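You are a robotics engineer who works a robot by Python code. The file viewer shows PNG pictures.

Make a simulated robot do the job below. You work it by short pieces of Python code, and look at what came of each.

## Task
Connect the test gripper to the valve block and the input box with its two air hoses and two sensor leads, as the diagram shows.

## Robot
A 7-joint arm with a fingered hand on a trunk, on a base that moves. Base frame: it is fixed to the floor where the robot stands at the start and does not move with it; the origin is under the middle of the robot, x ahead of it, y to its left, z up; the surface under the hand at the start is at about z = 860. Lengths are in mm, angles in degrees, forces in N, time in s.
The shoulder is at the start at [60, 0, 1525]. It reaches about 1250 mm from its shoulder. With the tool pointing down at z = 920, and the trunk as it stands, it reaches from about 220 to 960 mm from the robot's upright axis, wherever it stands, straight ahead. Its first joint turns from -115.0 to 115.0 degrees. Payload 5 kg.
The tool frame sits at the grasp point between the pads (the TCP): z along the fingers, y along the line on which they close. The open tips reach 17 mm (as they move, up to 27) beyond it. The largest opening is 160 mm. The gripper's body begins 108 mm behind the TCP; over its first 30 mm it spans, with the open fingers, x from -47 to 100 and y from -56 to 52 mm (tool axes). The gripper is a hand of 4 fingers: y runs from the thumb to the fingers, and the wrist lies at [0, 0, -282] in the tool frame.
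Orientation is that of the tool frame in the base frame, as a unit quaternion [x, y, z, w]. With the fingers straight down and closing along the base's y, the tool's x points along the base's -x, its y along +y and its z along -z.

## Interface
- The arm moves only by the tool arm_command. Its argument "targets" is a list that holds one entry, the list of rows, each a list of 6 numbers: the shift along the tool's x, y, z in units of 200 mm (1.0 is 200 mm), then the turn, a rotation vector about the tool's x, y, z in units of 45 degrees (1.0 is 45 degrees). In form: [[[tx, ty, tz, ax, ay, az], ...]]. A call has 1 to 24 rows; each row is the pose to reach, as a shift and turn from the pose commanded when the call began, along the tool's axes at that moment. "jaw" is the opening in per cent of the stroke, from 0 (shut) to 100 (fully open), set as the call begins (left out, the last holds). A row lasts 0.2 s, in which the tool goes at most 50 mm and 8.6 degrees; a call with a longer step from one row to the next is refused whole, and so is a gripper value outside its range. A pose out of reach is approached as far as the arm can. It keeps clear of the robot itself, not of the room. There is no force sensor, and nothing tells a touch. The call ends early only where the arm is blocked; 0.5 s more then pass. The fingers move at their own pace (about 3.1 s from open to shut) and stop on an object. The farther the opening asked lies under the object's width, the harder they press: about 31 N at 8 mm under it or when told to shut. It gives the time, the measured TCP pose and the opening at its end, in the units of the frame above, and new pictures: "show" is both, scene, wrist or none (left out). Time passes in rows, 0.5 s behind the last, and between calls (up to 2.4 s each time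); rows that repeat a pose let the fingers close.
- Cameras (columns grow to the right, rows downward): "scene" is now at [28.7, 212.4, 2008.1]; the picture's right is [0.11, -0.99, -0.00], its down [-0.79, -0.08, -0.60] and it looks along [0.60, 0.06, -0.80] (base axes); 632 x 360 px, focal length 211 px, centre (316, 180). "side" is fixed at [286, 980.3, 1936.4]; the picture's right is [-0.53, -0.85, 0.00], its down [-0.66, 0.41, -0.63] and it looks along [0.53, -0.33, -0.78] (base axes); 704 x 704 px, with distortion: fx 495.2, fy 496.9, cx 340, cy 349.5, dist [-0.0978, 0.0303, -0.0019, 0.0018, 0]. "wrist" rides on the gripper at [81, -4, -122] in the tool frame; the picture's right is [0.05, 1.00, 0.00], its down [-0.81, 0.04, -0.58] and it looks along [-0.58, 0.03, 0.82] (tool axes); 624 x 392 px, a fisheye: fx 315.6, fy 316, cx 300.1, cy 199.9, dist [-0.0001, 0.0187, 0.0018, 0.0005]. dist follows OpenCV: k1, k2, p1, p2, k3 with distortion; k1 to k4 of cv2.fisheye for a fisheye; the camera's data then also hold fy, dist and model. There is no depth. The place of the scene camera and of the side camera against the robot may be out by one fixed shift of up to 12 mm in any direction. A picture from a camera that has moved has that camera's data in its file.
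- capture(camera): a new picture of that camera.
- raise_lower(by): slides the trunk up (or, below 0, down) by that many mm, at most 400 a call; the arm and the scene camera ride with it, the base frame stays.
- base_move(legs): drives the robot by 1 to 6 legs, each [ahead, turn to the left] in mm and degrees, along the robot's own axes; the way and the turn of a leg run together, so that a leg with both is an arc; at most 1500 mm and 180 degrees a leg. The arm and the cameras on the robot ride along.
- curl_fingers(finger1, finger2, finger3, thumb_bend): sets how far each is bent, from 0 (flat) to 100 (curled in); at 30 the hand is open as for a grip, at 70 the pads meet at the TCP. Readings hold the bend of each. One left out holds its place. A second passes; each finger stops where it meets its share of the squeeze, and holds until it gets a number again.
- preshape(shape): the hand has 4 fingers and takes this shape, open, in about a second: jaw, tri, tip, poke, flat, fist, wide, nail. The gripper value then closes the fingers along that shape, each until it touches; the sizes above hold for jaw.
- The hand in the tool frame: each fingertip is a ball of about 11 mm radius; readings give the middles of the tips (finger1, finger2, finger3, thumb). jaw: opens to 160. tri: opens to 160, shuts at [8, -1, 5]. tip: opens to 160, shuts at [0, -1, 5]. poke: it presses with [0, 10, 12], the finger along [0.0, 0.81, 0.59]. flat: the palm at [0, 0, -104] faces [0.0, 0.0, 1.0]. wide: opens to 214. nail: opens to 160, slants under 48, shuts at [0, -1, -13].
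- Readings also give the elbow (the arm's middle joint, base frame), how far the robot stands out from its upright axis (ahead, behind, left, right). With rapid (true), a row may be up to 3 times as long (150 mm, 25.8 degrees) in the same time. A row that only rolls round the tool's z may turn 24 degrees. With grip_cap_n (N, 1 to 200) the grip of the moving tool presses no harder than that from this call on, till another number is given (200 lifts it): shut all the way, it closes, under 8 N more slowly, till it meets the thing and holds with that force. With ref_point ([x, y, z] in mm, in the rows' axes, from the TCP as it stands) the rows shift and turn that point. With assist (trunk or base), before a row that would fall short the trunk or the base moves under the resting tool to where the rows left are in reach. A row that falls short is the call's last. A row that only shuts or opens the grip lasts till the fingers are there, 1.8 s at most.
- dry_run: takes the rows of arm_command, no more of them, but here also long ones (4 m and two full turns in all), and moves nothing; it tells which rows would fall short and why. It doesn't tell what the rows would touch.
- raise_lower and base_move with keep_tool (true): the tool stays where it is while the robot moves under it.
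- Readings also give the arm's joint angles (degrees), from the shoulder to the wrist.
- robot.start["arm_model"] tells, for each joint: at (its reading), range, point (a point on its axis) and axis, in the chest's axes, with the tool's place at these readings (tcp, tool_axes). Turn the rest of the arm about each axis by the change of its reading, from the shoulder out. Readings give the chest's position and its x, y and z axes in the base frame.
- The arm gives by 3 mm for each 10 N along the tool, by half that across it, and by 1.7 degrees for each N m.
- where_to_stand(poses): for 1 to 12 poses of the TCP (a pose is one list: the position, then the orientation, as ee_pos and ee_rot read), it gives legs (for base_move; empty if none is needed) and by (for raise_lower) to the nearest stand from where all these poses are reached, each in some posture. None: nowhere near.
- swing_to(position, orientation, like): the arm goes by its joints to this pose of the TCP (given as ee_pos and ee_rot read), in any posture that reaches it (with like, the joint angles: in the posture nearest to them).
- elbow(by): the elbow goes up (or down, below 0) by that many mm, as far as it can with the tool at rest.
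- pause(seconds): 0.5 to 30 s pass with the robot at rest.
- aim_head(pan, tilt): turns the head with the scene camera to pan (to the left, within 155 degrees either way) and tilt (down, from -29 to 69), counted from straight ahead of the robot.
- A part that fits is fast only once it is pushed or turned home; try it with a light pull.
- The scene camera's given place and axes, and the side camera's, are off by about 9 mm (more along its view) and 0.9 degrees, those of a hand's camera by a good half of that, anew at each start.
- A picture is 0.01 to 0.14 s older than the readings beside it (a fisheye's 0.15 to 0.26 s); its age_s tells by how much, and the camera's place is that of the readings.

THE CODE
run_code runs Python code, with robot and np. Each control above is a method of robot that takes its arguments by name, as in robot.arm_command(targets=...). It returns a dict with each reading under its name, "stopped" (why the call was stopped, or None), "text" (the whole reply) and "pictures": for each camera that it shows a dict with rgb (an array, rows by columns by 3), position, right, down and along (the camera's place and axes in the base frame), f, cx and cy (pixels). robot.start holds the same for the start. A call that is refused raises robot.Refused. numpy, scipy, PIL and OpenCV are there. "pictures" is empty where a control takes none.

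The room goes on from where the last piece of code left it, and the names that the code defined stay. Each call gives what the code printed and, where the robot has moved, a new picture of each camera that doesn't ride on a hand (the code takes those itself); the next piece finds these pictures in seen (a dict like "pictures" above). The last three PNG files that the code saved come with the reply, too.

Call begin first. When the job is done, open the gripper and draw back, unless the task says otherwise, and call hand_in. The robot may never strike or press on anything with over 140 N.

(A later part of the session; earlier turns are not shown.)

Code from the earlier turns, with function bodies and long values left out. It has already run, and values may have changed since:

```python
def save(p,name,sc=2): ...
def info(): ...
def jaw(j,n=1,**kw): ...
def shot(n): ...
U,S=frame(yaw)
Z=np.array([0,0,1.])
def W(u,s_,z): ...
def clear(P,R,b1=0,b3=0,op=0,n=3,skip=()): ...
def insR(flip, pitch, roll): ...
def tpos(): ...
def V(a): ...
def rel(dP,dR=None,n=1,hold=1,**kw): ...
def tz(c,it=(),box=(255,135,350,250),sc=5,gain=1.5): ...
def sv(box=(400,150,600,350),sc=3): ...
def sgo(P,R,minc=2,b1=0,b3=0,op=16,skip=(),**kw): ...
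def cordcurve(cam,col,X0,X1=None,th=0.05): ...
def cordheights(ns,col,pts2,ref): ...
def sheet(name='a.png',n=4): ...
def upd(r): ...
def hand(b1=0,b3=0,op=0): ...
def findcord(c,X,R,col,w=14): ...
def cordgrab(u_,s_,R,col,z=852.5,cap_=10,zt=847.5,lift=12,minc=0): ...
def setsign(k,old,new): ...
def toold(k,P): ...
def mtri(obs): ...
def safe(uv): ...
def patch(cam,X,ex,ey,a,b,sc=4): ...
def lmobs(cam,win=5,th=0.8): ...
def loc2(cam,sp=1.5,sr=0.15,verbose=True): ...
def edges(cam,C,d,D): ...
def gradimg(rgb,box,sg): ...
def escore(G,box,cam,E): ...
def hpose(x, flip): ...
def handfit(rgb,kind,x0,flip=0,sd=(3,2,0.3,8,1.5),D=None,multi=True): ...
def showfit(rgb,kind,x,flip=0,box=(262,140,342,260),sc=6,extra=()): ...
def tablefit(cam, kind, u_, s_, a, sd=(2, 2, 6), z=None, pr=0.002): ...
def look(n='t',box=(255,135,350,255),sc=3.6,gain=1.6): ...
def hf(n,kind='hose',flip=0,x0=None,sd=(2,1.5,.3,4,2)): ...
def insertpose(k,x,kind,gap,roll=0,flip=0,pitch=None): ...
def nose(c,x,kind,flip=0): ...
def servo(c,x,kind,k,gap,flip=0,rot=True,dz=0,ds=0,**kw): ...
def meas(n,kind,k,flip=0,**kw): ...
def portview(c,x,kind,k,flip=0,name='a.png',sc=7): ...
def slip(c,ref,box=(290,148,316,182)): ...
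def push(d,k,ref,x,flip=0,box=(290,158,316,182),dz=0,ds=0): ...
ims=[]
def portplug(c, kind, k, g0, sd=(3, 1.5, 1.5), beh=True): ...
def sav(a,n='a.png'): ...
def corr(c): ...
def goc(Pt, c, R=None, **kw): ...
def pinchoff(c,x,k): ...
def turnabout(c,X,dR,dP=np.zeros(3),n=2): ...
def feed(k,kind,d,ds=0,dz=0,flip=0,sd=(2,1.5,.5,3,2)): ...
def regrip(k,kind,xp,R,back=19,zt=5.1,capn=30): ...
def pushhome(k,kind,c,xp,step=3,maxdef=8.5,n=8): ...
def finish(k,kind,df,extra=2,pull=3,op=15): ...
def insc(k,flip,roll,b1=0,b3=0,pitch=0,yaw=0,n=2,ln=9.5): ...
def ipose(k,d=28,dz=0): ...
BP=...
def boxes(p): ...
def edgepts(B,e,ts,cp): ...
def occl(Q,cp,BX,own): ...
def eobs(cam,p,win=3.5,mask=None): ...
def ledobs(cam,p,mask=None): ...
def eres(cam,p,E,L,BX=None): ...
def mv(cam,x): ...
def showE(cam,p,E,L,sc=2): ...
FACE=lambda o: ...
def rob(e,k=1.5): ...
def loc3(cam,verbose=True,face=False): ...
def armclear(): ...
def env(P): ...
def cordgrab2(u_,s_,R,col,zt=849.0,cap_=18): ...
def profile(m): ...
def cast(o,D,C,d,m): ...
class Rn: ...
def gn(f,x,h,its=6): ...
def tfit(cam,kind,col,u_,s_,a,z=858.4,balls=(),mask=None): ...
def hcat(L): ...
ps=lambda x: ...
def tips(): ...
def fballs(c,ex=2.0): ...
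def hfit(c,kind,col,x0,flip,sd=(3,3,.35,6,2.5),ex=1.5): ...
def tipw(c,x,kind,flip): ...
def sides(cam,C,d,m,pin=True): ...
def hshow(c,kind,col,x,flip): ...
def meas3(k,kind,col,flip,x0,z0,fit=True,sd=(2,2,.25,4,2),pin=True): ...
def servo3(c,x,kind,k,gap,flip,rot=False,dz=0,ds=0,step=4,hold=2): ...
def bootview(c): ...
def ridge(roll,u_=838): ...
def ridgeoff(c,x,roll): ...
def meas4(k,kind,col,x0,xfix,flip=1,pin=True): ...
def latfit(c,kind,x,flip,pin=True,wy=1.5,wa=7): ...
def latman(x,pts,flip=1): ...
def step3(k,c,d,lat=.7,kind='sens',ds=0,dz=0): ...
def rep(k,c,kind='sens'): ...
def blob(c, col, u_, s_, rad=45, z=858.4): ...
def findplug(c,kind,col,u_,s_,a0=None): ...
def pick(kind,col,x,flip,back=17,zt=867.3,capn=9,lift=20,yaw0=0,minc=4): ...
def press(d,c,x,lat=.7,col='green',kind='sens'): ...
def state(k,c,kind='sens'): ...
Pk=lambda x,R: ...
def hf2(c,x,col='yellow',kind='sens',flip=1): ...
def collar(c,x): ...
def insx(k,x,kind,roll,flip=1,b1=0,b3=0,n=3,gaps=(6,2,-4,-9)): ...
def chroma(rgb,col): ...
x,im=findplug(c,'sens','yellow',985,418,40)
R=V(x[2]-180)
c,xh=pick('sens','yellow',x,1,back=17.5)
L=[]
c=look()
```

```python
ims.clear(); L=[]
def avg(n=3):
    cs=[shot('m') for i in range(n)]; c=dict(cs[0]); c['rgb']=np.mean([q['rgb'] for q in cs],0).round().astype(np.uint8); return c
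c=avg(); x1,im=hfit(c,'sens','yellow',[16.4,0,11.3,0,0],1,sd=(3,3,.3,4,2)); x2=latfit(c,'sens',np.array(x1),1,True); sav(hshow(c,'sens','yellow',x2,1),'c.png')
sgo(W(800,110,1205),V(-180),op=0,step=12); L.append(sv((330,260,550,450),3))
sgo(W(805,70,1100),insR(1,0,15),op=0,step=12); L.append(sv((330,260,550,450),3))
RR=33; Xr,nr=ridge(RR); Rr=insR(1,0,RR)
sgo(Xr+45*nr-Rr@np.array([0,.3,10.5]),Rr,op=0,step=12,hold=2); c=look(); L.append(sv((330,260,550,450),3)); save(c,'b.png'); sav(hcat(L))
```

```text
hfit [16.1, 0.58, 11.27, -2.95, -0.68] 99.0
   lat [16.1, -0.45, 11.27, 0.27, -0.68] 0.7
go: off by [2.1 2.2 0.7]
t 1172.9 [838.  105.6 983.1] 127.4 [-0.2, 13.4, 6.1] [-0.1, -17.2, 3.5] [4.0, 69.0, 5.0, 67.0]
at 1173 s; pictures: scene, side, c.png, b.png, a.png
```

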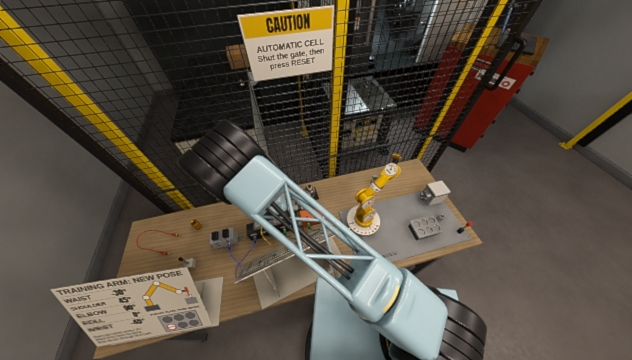

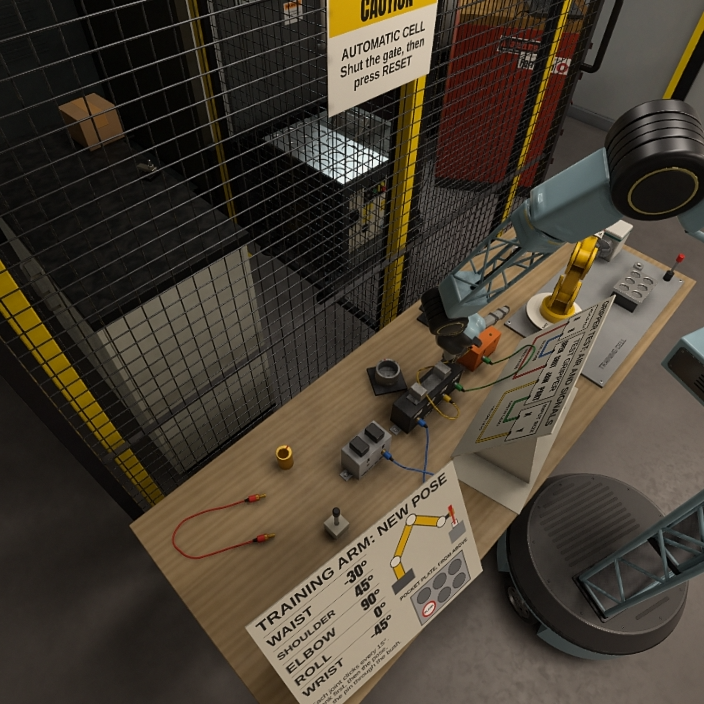

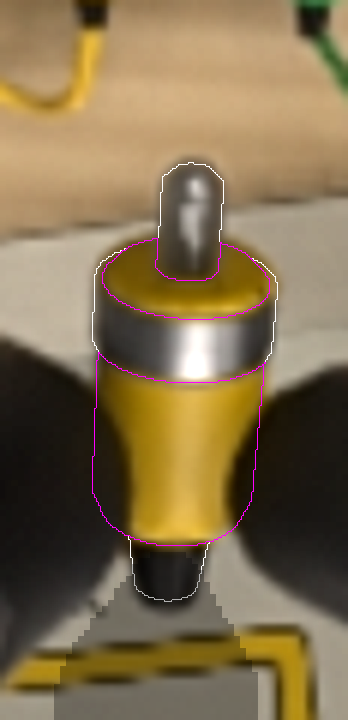

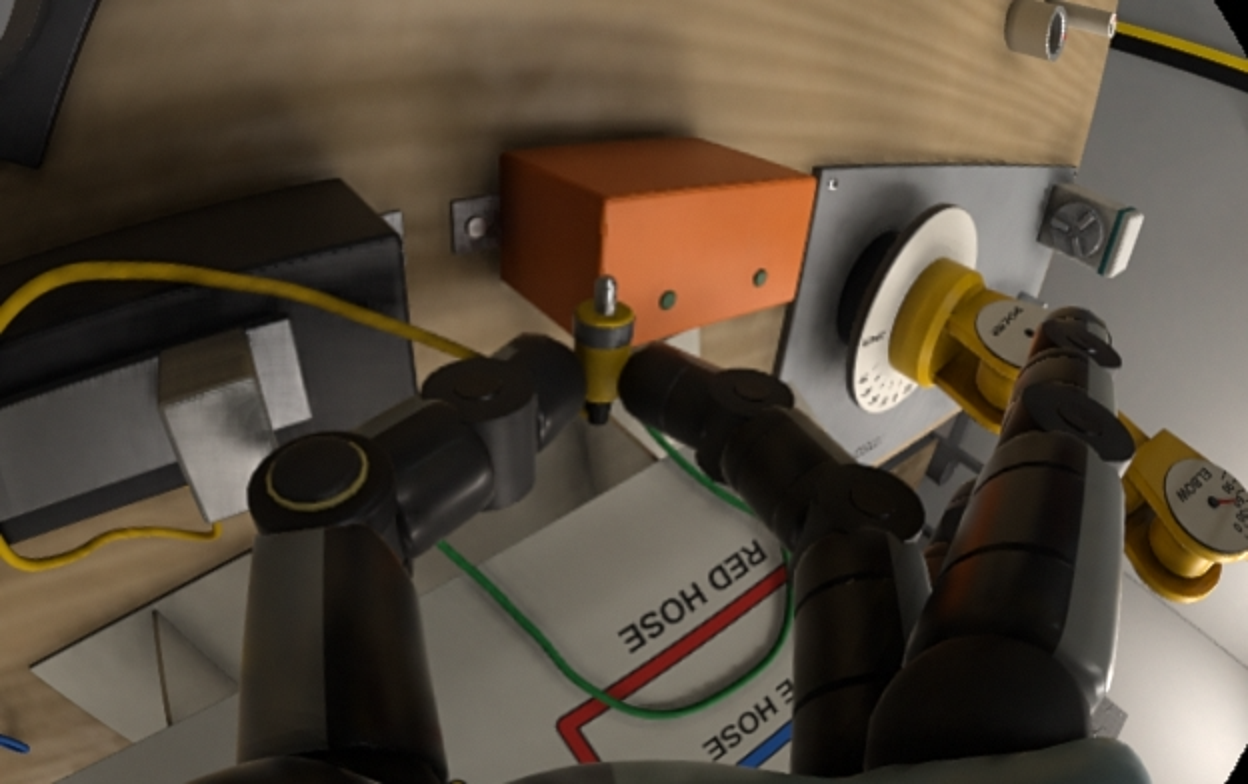

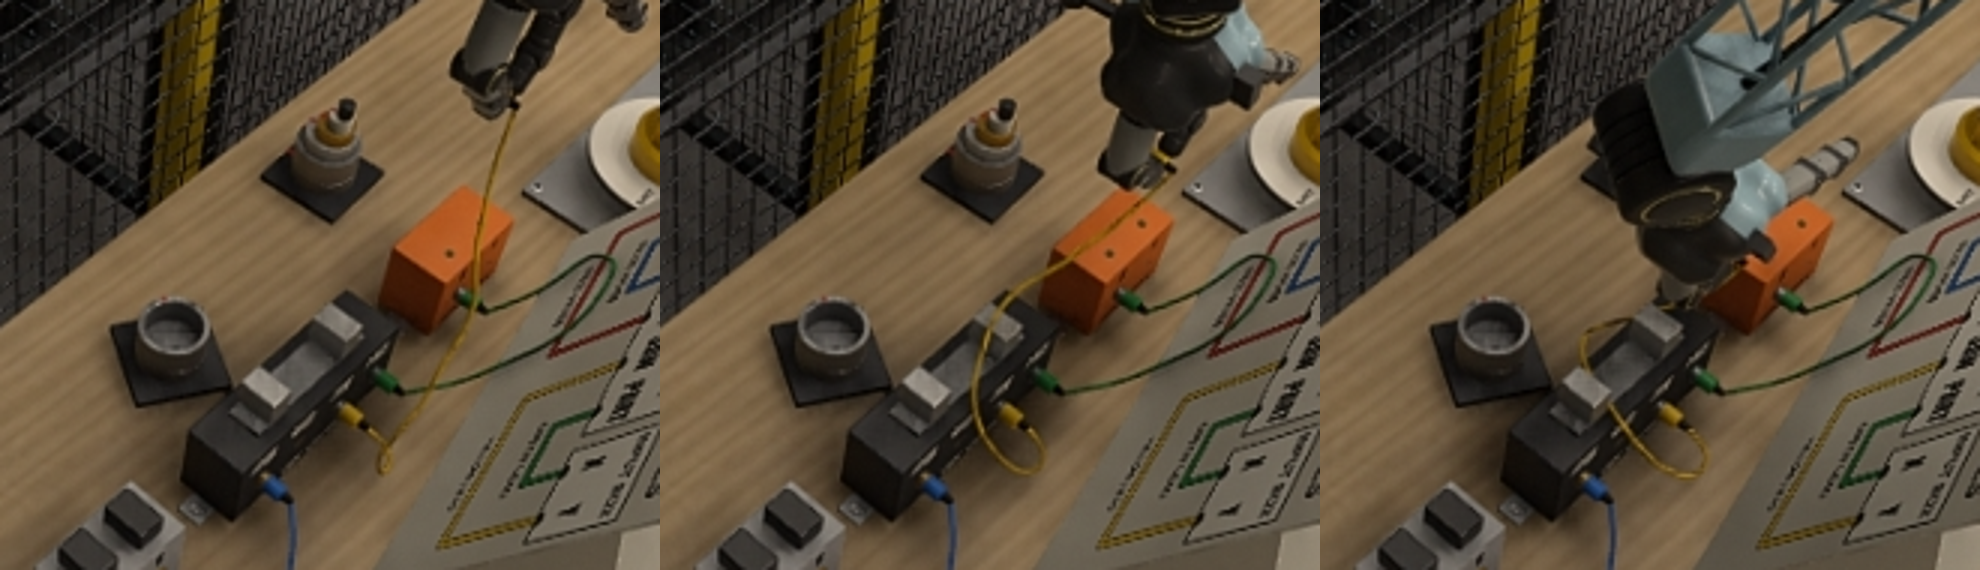

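```python
ims.clear()
xh0=np.array([16.3,-.4,11.2,0,0.]); xh=xh0.copy()
sgo(Xr+18*nr-Rr@np.array([0,.3,10.5]),Rr,op=0,step=10,hold=2,minc=-5); c=loc3(shot('m')); print(ridgeoff(c,xh,RR)[0])
c,xh,zc=press(11,c,xh,lat=1,col='yellow')
c,xh,zc=press(4,c,xh,lat=.8,col='yellow')
c,xh,zc=press(3,c,xh,col='yellow')
sheet(n=3); save(c,'b.png')
```

```text
loc3 dP [-0.3  0.9  0.6] sd [0.11, 0.06, 0.1] dR [0.01, -0.03, -0.17] n 71 chi 0.42
[-1.2  1.5 17. ]
m 1174.9 [835.9  83.1 952. ] 127.3 [-0.2, 13.4, 6.1] [-0.1, -17.2, 3.5] [4.0, 69.0, 5.0, 67.0]
   hfit [16.14, 0.37, 11.66, -1.55, 0.6] 21.0
   lateral 0.48 z_tool if touching 19.34
m 1175.5 [835.6  81.2 949.1] 127.3 [-0.2, 13.4, 6.1] [-0.1, -17.2, 3.5] [4.0, 69.0, 5.0, 67.0]
   hfit [16.23, 0.63, 11.48, -2.63, 0.49] 24.8
   lateral -0.45 z_tool if touching 15.09
m 1176.2 [836.9  79.7 947. ] 127.3 [-0.2, 13.4, 6.1] [-0.1, -17.2, 3.5] [4.0, 69.0, 5.0, 67.0]
   hfit [16.24, 0.44, 11.48, -2.1, 0.59] 21.4
   lateral -0.32 z_tool if touching 11.85
at 1176 s; pictures: scene, side, a.png, b.png
```

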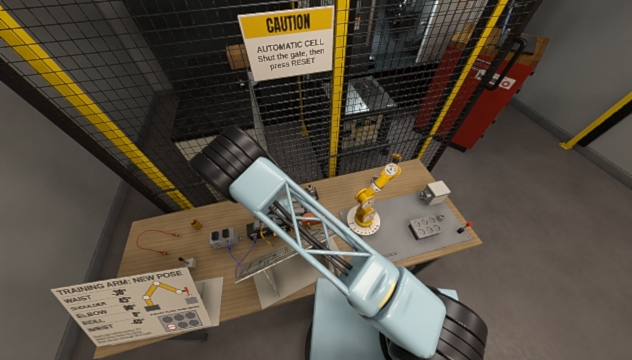

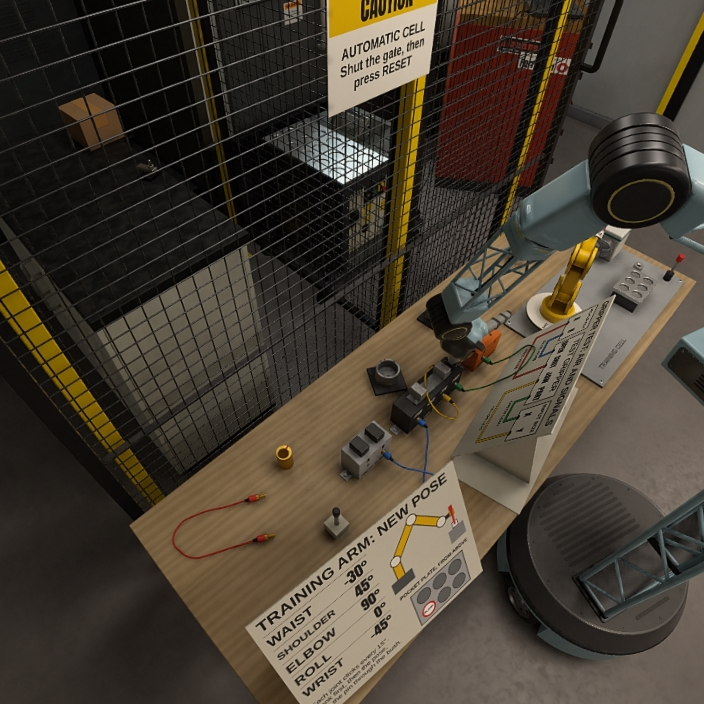

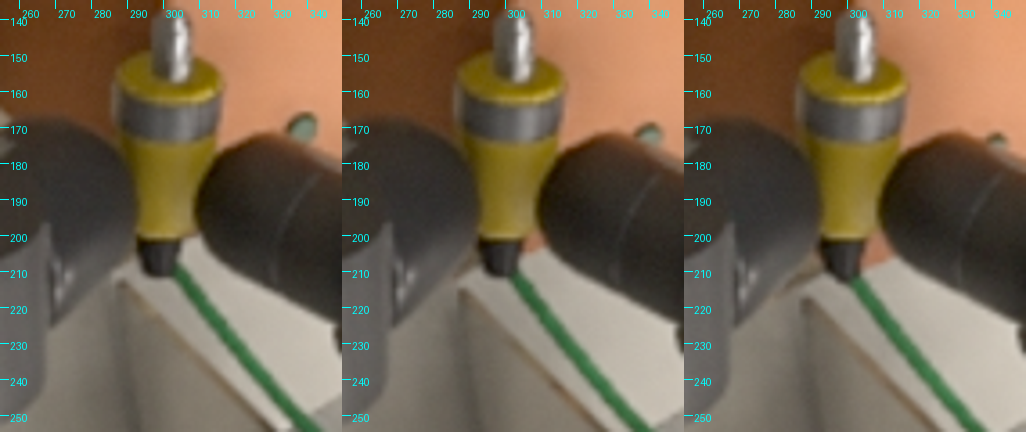

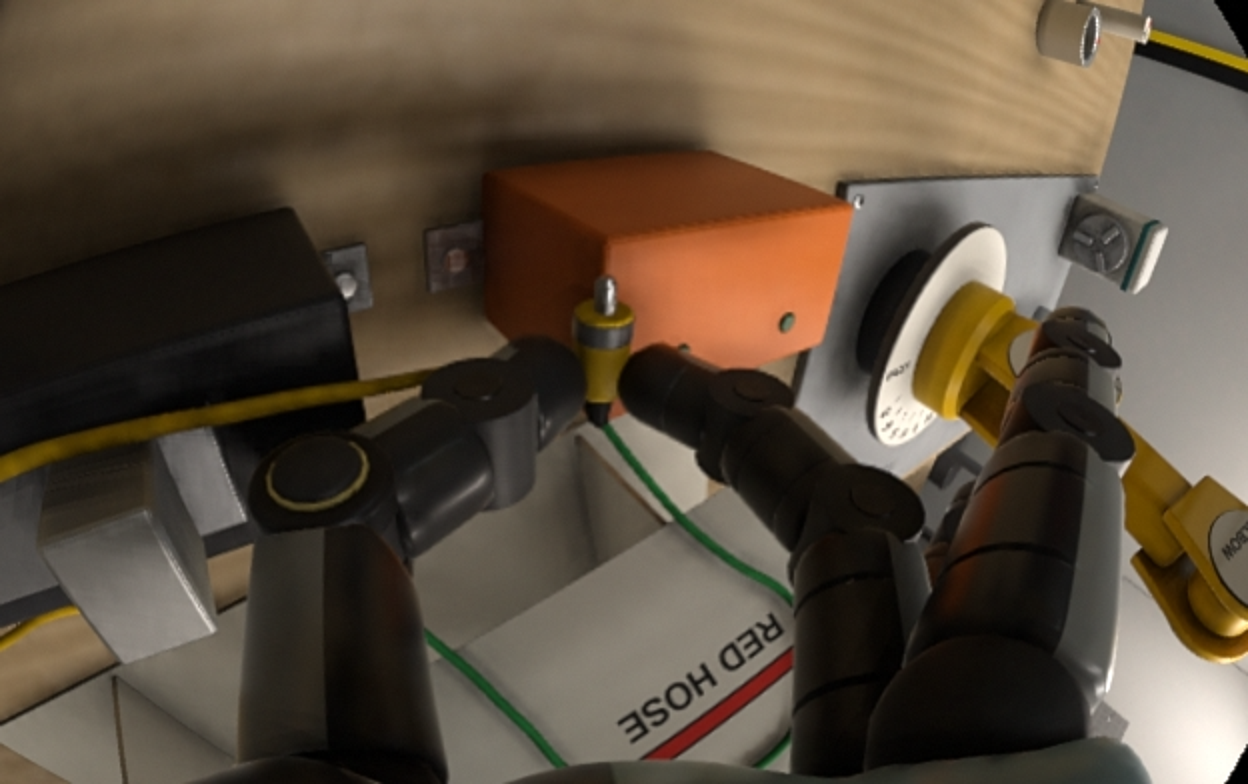

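```python
ims.clear(); z0=zc; cum=0
c,xh,zc=press(2.2,c,xh,col='yellow'); cum+=2.2
upd(robot.arm_command(targets=[[[0,0,0,0,0,0]]],grip_cap_n=5))
for i in range(4):
    c,xh,zc=press(1.8,c,xh,col='yellow'); cum+=1.8; print('     lag',round(cum-(z0-zc),1))
    if zc<7.3: break
sheet(n=3)
```

```text
m 1176.9 [836.1  80.1 946.3] 127.3 [-0.2, 13.4, 6.1] [-0.1, -17.2, 3.5] [4.0, 69.0, 5.0, 67.0]
   hfit [16.23, 0.72, 11.05, -2.49, 0.19] 20.5
   lateral -0.22 z_tool if touching 10.44
m 1177.9 [835.   80.6 944.4] 126.8 [-0.5, 15.3, 6.3] [-0.2, -17.2, 4.1] [4.0, 68.0, 6.0, 67.0]
   hfit [16.17, 1.69, 10.94, -3.55, 1.01] 34.0
   lateral 0.06 z_tool if touching 9.97
     lag 2.1
m 1178.6 [836.9  81.1 944.4] 126.6 [0.3, 14.8, 5.2] [-0.2, -16.5, 2.7] [4.0, 68.0, 6.0, 67.0]
   hfit [16.12, 2.28, 10.15, -3.86, -0.1] 27.3
   lateral -0.41 z_tool if touching 9.28
     lag 3.2
m 1179.3 [836.1  81.4 944.2] 126.1 [0.3, 14.8, 5.2] [-0.2, -16.5, 2.7] [4.0, 68.0, 6.0, 67.0]
   hfit [16.23, 3.47, 8.63, -6.07, -1.94] 29.8
   lateral -0.25 z_tool if touching 8.59
     lag 4.3
m 1180.1 [836.   80.8 941.4] 126.9 [0.1, 16.6, 5.7] [0.1, -16.3, 3.3] [4.0, 68.0, 6.0, 67.0]
   hfit [16.18, 3.49, 8.35, -5.41, -0.68] 36.3
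   lateral -0.64 z_tool if touching 7.79
     lag 5.3
at 1180 s; pictures: scene, side, a.png
```

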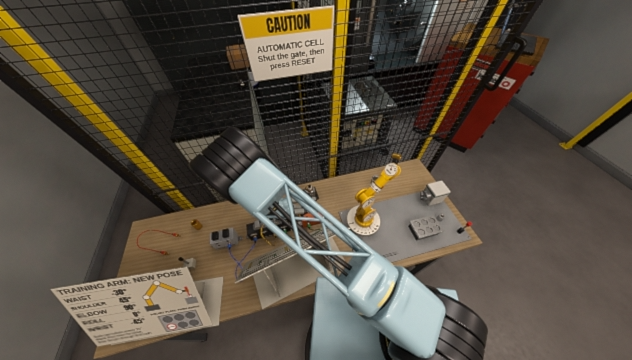

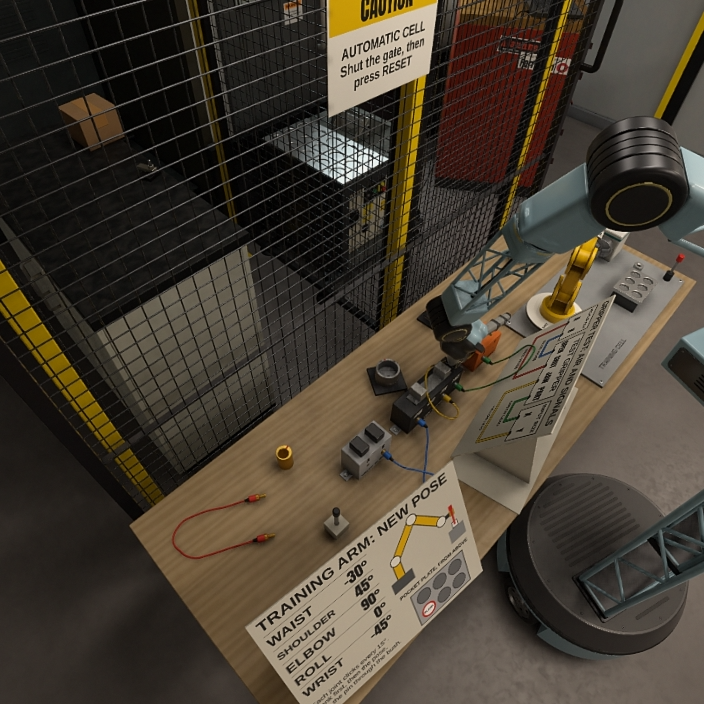

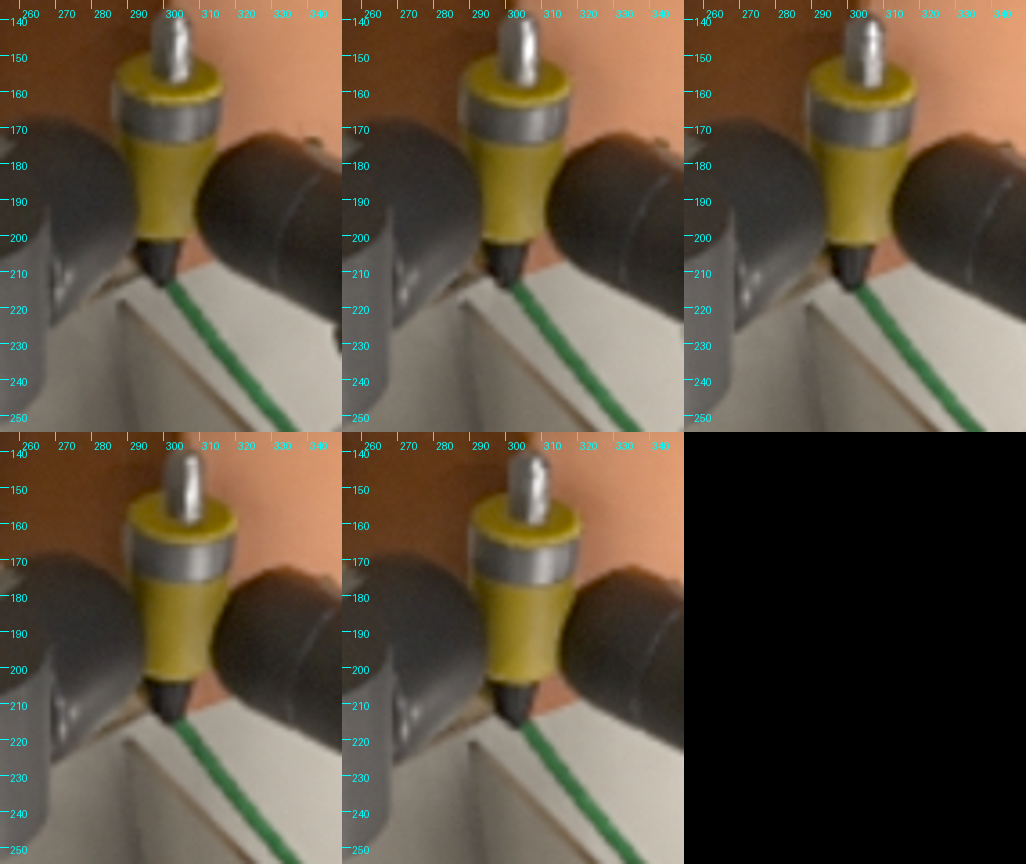

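```python
ims.clear()
for i in range(2):
    xh[1]=1.7; xh[3]=0
    c,xh,zc=press(1.2,c,xh,col='yellow',lat=.5); cum+=1.2; print('     lag',round(cum-(z0-zc),1))
    if zc<6.6: break
sheet(n=3)
```

```text
m 1180.9 [836.8  80.3 938.1] 127.8 [0.1, 16.6, 5.7] [0.1, -18.2, 3.2] [4.0, 68.0, 6.0, 67.0]
   hfit [16.14, 2.76, 6.13, -3.39, 0.56] 41.6
   lateral 1.66 z_tool if touching 5.53
     lag 4.3
at 1181 s; pictures: scene, side, a.png
```

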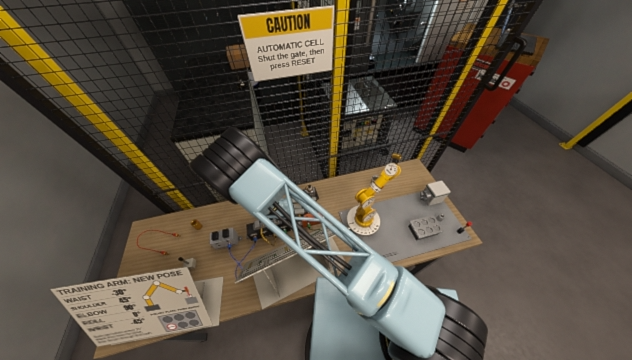

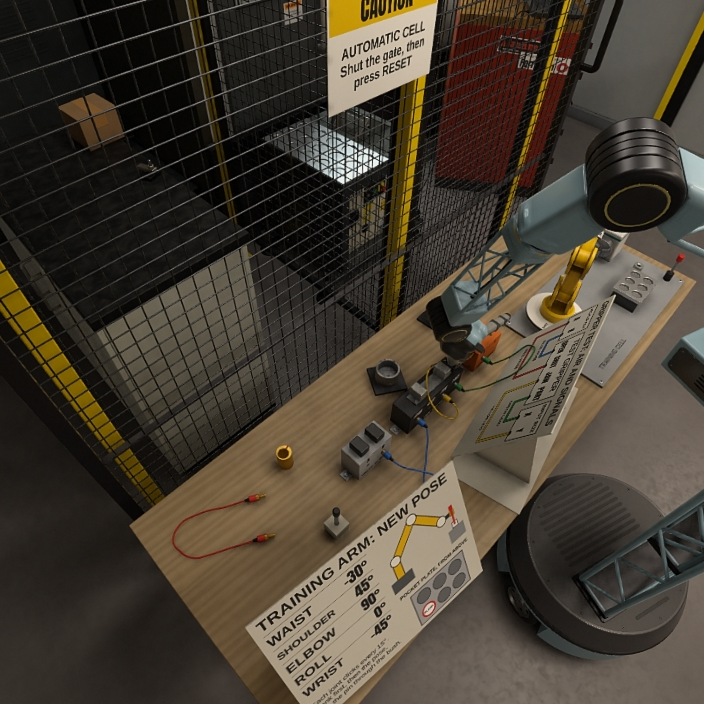

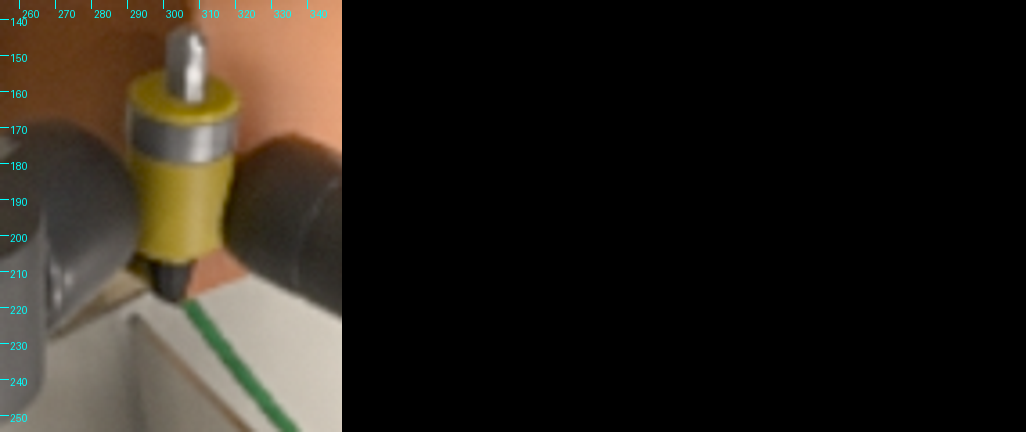

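```python
ims.clear()
rel(3.5*nr,n=2,hold=1,grip_cap_n=12); c=loc3(look('m'),verbose=False); print(ridgeoff(c,[16.2,1.7,6,0,0],RR)[0])
jaw(0,1,grip_cap_n=30); upd(robot.curl_fingers(finger1=0,finger3=0)); c=loc3(look('m'),verbose=False); print(ridgeoff(c,[16.2,1.7,6,0,0],RR)[0])
rel(15*nr,n=3,hold=1); c=look('m'); sheet(n=3)
sgo(W(805,110,1080),insR(1,0,10),op=0,step=12); sgo(W(810,150,1190),insR(1,0,0),op=0,step=15,hold=2); c=avg(); save(c,'b.png'); sav(tz(c,box=(280,135,335,230),sc=11,gain=1.7),'c.png')
```

```text
m 1181.6 [836.4  80.3 940.3] 133.2 [0.1, 16.6, 5.7] [-0.3, -18.8, 4.3] [1.0, 68.0, 3.0, 67.0]
[-0.9  1.8 -1.3]
m 1183.2 [836.2  78.7 939.8] 133.4 [-0.4, 13.9, 5.1] [0.1, -17.2, 2.9] [0.0, 69.0, 0.0, 67.0]
[-1.   1.3 -1.8]
m 1184.2 [835.4  86.3 951.2] 133.4 [-0.4, 13.9, 5.1] [0.1, -17.2, 2.9] [0.0, 69.0, 0.0, 67.0]
at 1189 s; pictures: scene, side, a.png, b.png, c.png
```

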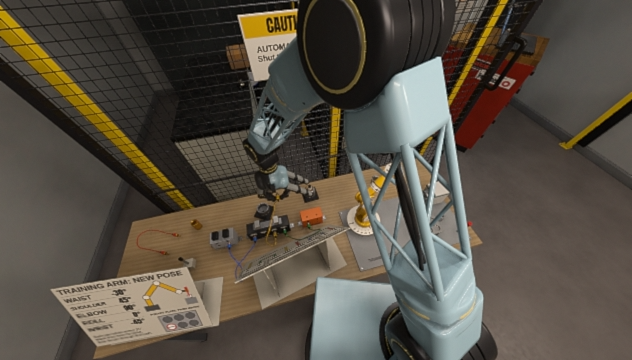

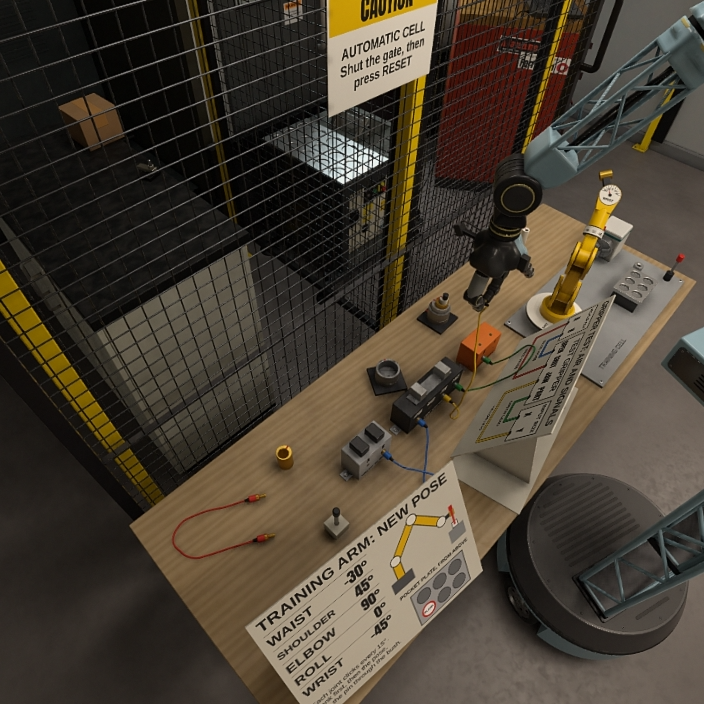

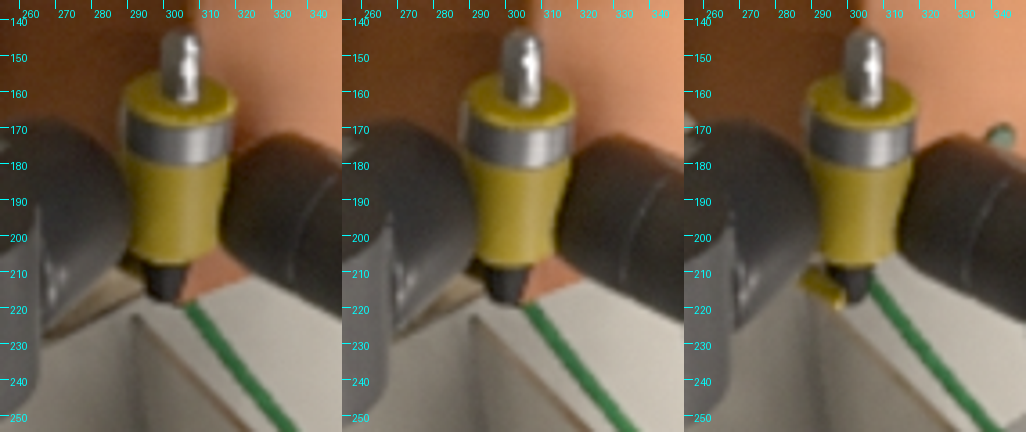

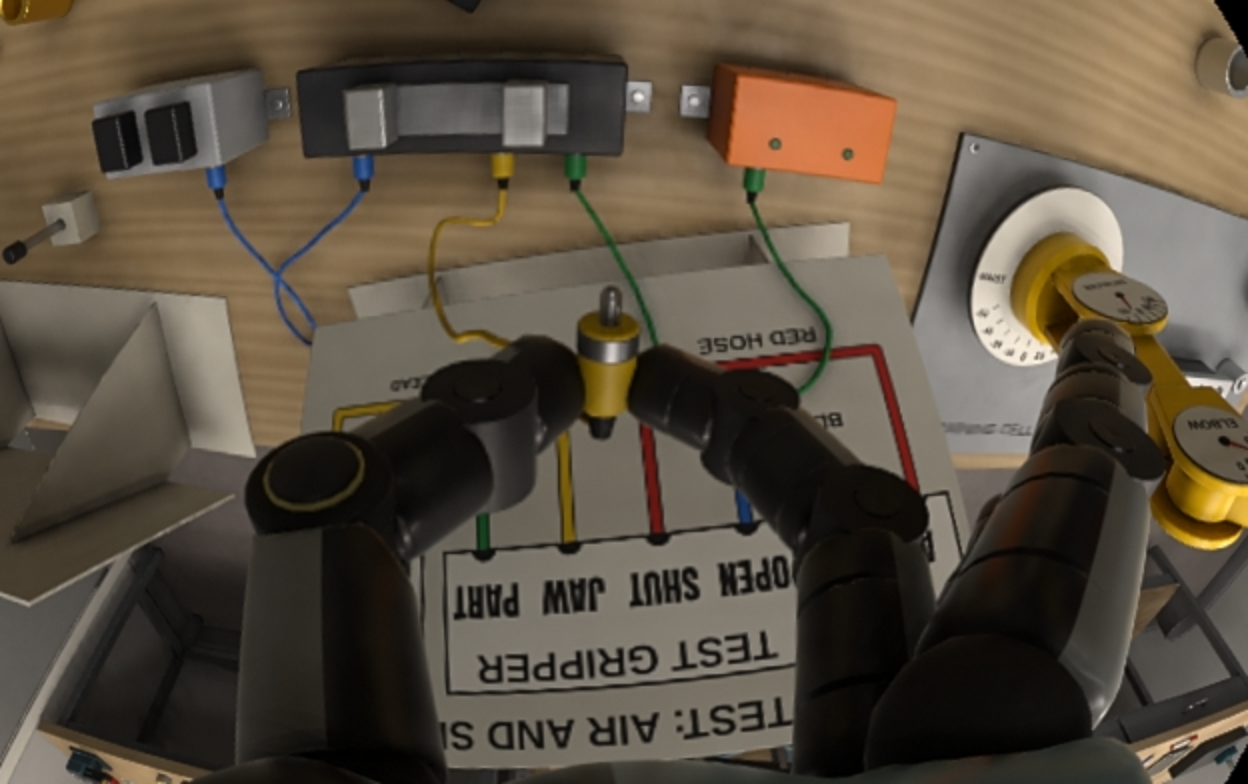

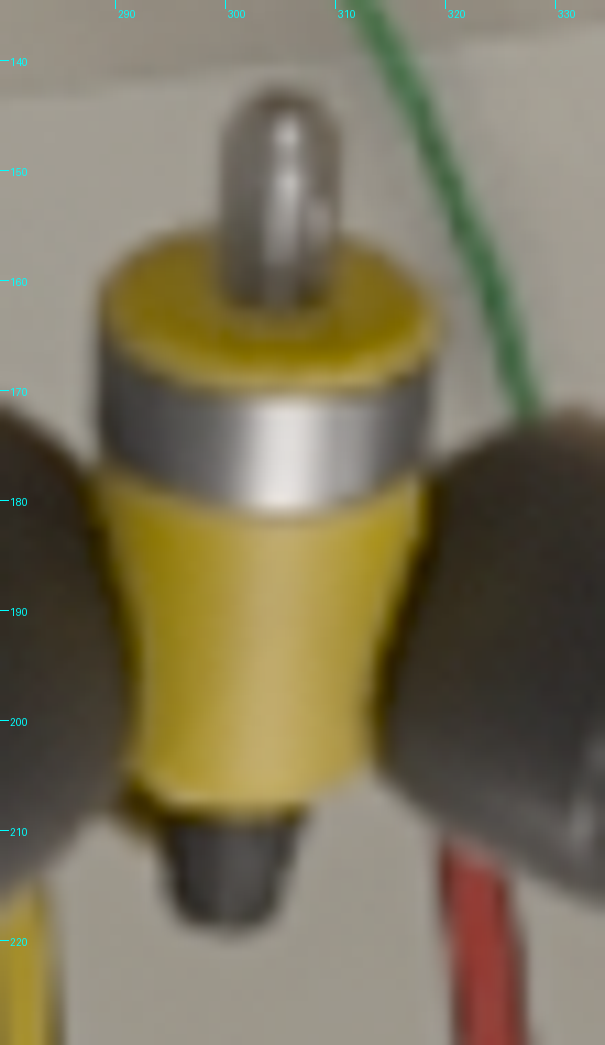

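```python
ims.clear(); K='Y'
x1,im=hfit(c,'sens','yellow',[16.3,.7,4.5,0,1],1,sd=(.1,.2,2,.5,2)); xh=latman(x1,[(-7,305.0),(-.3,303.8),(30,300.4)]); sav(hshow(c,'sens','yellow',xh,1),'c.png'); REF=c
for r in (-18,-15,-12,-9,-6): print('Y',r,insx('Y',xh,'sens',r,n=4))
R=insR(1,0,10); C,d=hpose(xh,1); tgt=W(815.5,25,BP['iz']+7.55); P=tgt-R@C; print(clear(P,R,n=4))
sgo(W(790,60,1100),R,op=0,step=15); sgo(P+30*Z,R,op=0,step=12,minc=0); sgo(P+4*Z,R,op=0,step=10,hold=2,minc=0); c=loc3(look('m')); print(collar(c,xh)); save(c,'b.png'); info(); sav(sv((330,260,550,450),4))
```

```text
hfit [16.35, 0.72, 4.31, -0.15, -0.83] 147.0
   man [16.35, 0.57, 4.31, 0.22, -0.83] [-0.1  0.2 -0. ]
Y -18 [(5.2, 'tarm', 'f3'), (7.6, 'plugX', 'th'), (10.5, 'sign', 'f2'), (11.8, 'table', 'f3')]
Y -15 [(7.0, 'plugX', 'th'), (8.6, 'sign', 'f2'), (11.7, 'tarm', 'f3'), (18.5, 'table', 'f3')]
Y -12 [(6.4, 'plugX', 'th'), (7.0, 'sign', 'f2'), (14.8, 'tarm', 'f3'), (25.2, 'table', 'f3')]
Y -9 [(5.6, 'plugX', 'th'), (5.8, 'sign', 'f2'), (17.5, 'tarm', 'f3'), (31.9, 'table', 'f3')]
Y -6 [(4.7, 'plugX', 'th'), (5.1, 'sign', 'f2'), (21.6, 'tarm', 'f3'), (38.7, 'table', 'f3')]
[(0.8, 'inbox', 'th'), (22.6, 'plugX', 'th'), (34.7, 'sign', 'f3'), (60.3, 'grip', 'th')]
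m 1195.3 [800.   26.4 946.4] 133.4 [-0.4, 13.9, 5.1] [0.1, -17.2, 2.9] [0.0, 69.0, 0.0, 67.0]
loc3 dP [ 0.4  1.5 -1.7] sd [0.1, 0.07, 0.17] dR [-0.02, 0.1, -0.11] n 80 chi 0.28
[1.27, 1.44, 1.14]
pos [775.0, 200.2, 946.2] rot [0.99, 0.108, 0.009, 0.089] w 133.4 J [-43.3, 54.1, -5.7, 115.7, -19.7, 14.8, 129.2] elbow [640.3, 212.0, 1665.6] base [226.6, -25.0, -7.0] chest [229.2, -30.1, 1409.5]
at 1195 s; pictures: scene, side, c.png, b.png, a.png
```

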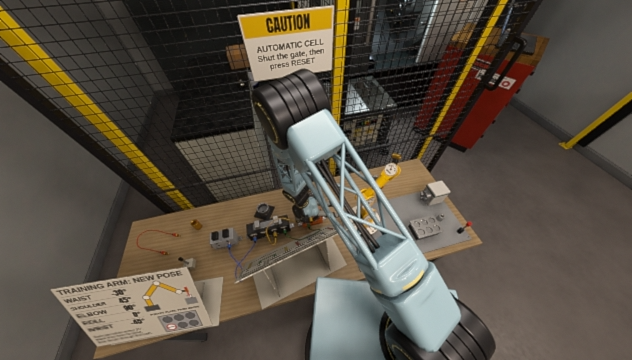

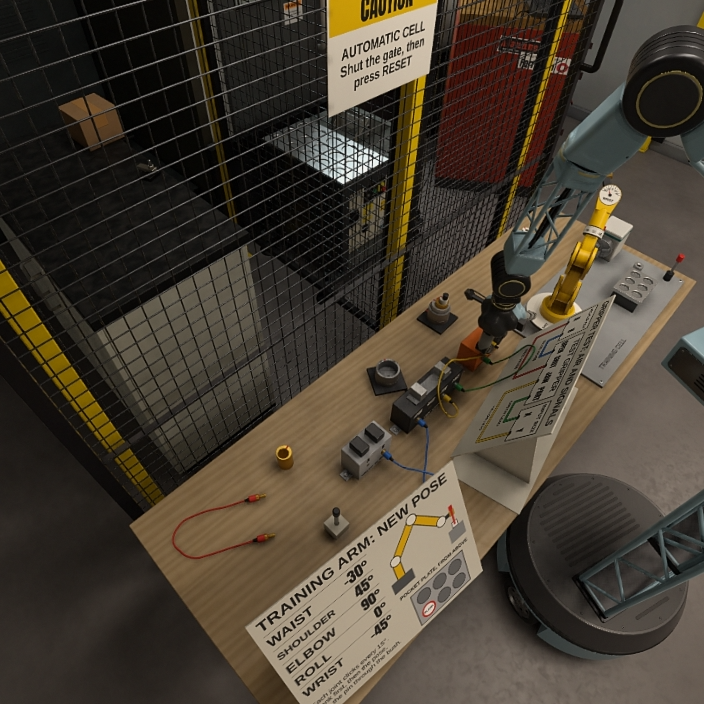

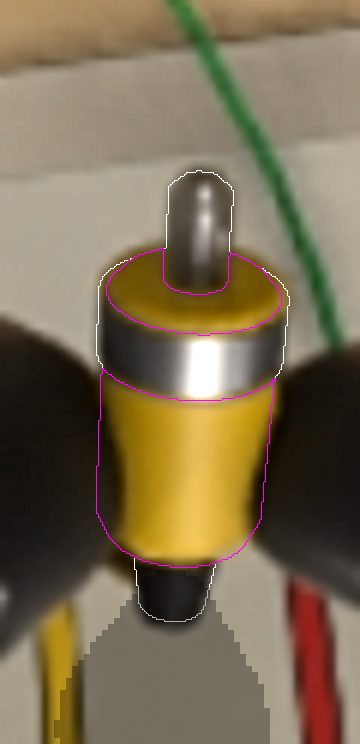

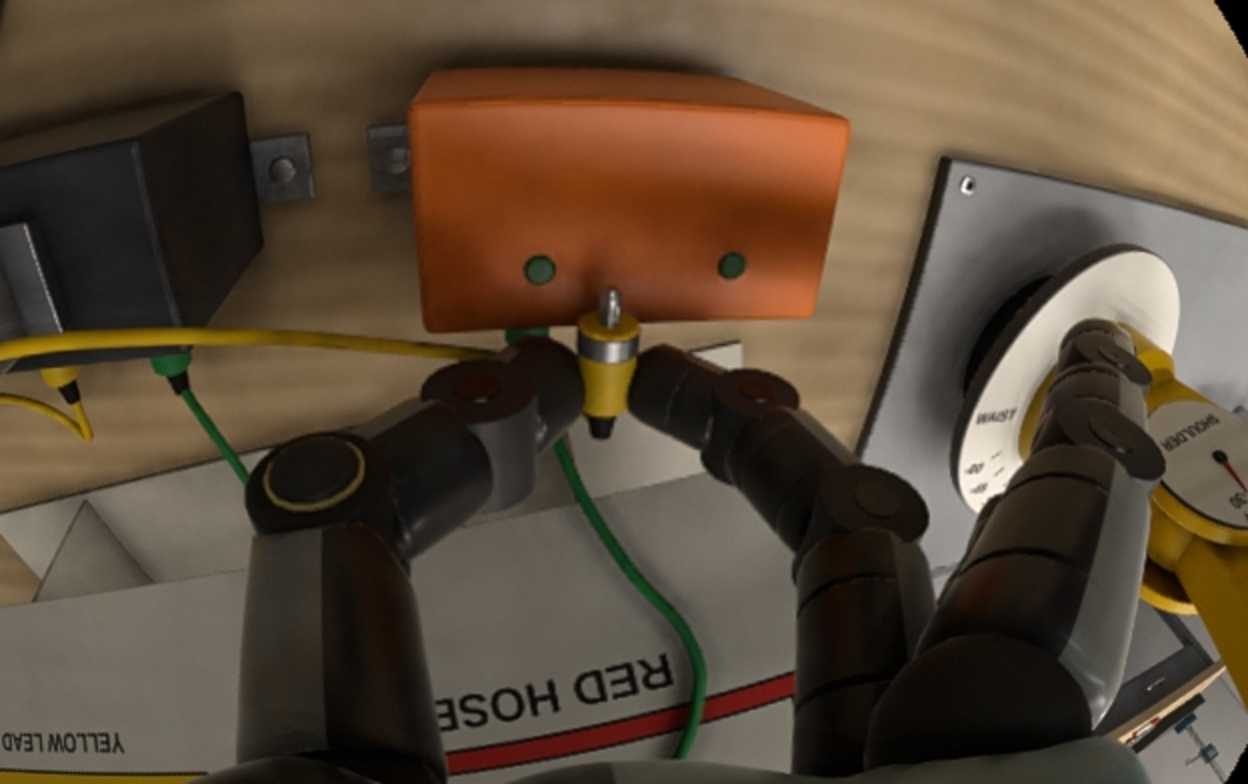

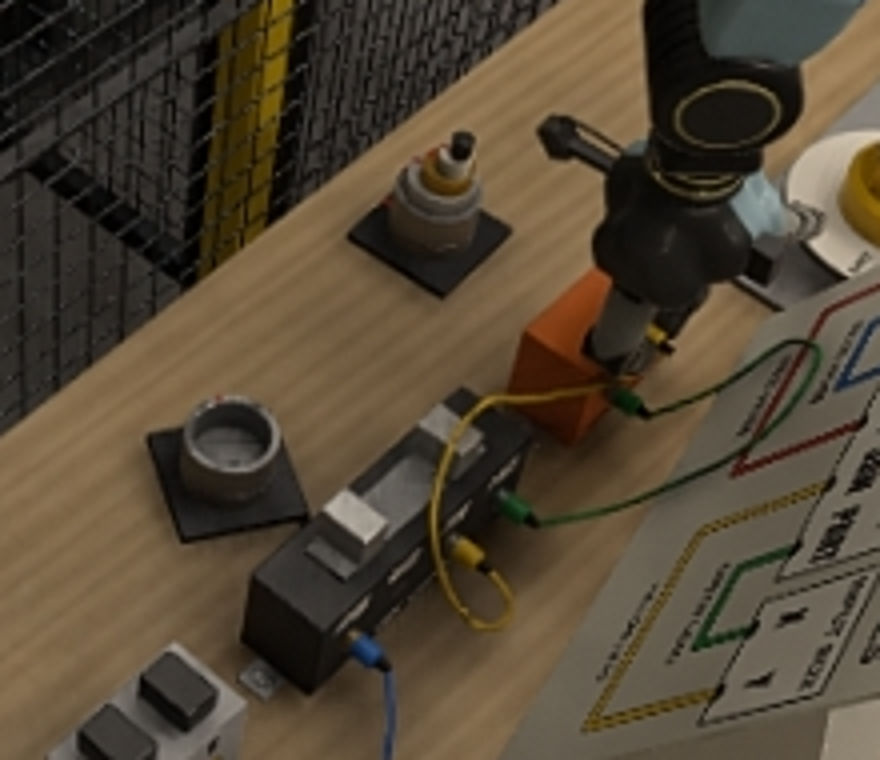

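```python
ims.clear(); ref=c; cum=collar(c,xh)[2]
for i in range(5):
    rel(-0.8*Z,n=1,hold=2); cum-=0.8; c=loc3(shot('m'),verbose=False); sl=slip(c,ref,box=(294,157,316,185)); print(round(cum,2),collar(c,xh),sl); ims.append(tz(c,box=(280,135,340,230),sc=4,gain=1.8))
    if collar(c,xh)[2]-cum>1.6 or sl[1]>=.5: break
sheet(n=5)
```

```text
0.34 [0.96, 1.26, 1.58] (np.float64(0.0), np.float64(0.0), 1.0)
-0.46 [1.11, 1.42, 1.24] (np.float64(0.0), np.float64(0.0), 1.0)
at 1197 s; pictures: scene, side, a.png
```

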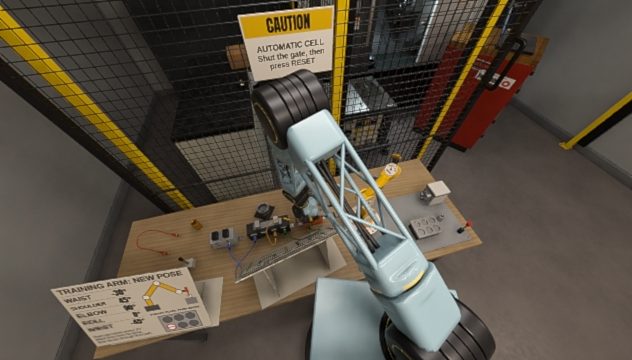

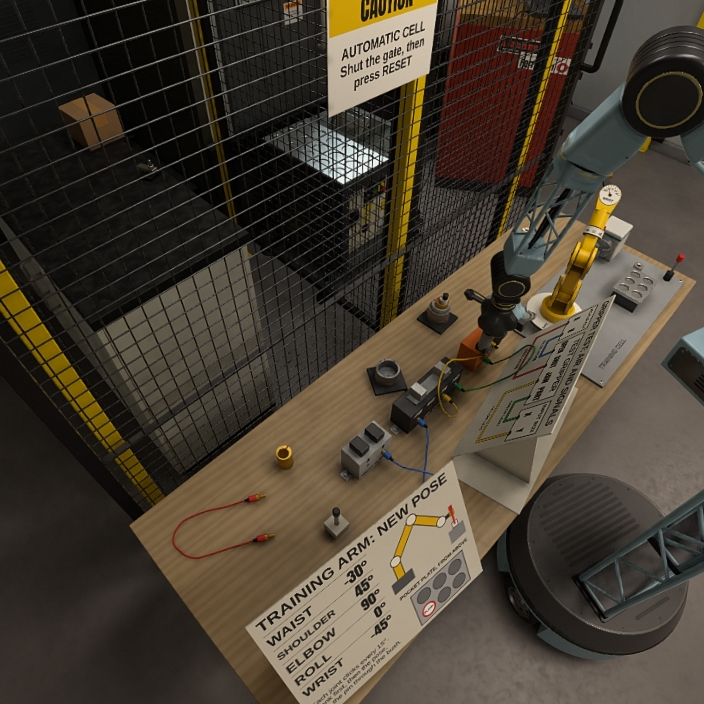

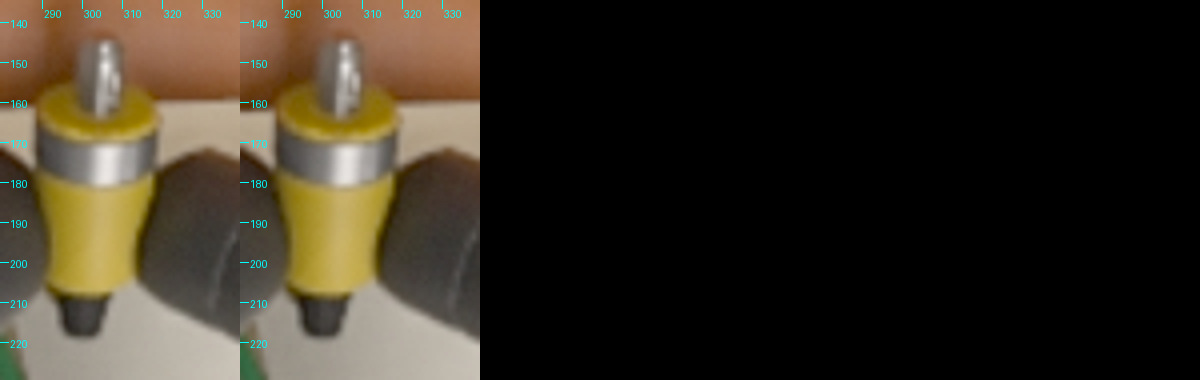

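```python
ims.clear()
rel(-2*U+1.5*Z,n=2,hold=2); c=loc3(shot('m'),verbose=False); print(collar(c,xh)); ref=c; cum=collar(c,xh)[2]
for i in range(6):
    rel(-0.9*Z,n=1,hold=2); cum-=0.9; c=loc3(shot('m'),verbose=False); sl=slip(c,ref,box=(294,157,316,185)); print(round(cum,2),collar(c,xh),sl,tpos()); ims.append(tz(c,box=(280,135,340,230),sc=4,gain=1.8))
    if collar(c,xh)[2]-cum>2.6 or sl[1]>=.5: break
sheet(n=6)
```

```text
[-1.14, 1.33, 1.78]
0.88 [-1.03, 1.59, 1.86] (np.float64(0.0), np.float64(0.0), 1.0) [797.8  25.7 946.3]
-0.02 [-0.76, 1.92, 0.46] (np.float64(0.0), np.float64(0.0), 1.0) [797.6  26.9 945.4]
-0.92 [-0.71, 1.11, -0.69] (np.float64(-0.25), np.float64(0.0), 0.99) [799.2  25.6 944. ]
-1.82 [-1.51, 1.75, -1.17] (np.float64(0.0), np.float64(0.0), 1.0) [797.8  26.1 943.3]
-2.72 [-1.02, 1.61, -1.9] (np.float64(0.0), np.float64(0.0), 1.0) [797.5  26.  943.3]
-3.62 [-0.87, 1.86, -2.45] (np.float64(0.5), np.float64(0.75), 0.98) [797.3  27.3 942.7]
at 1202 s; pictures: scene, side, a.png
```

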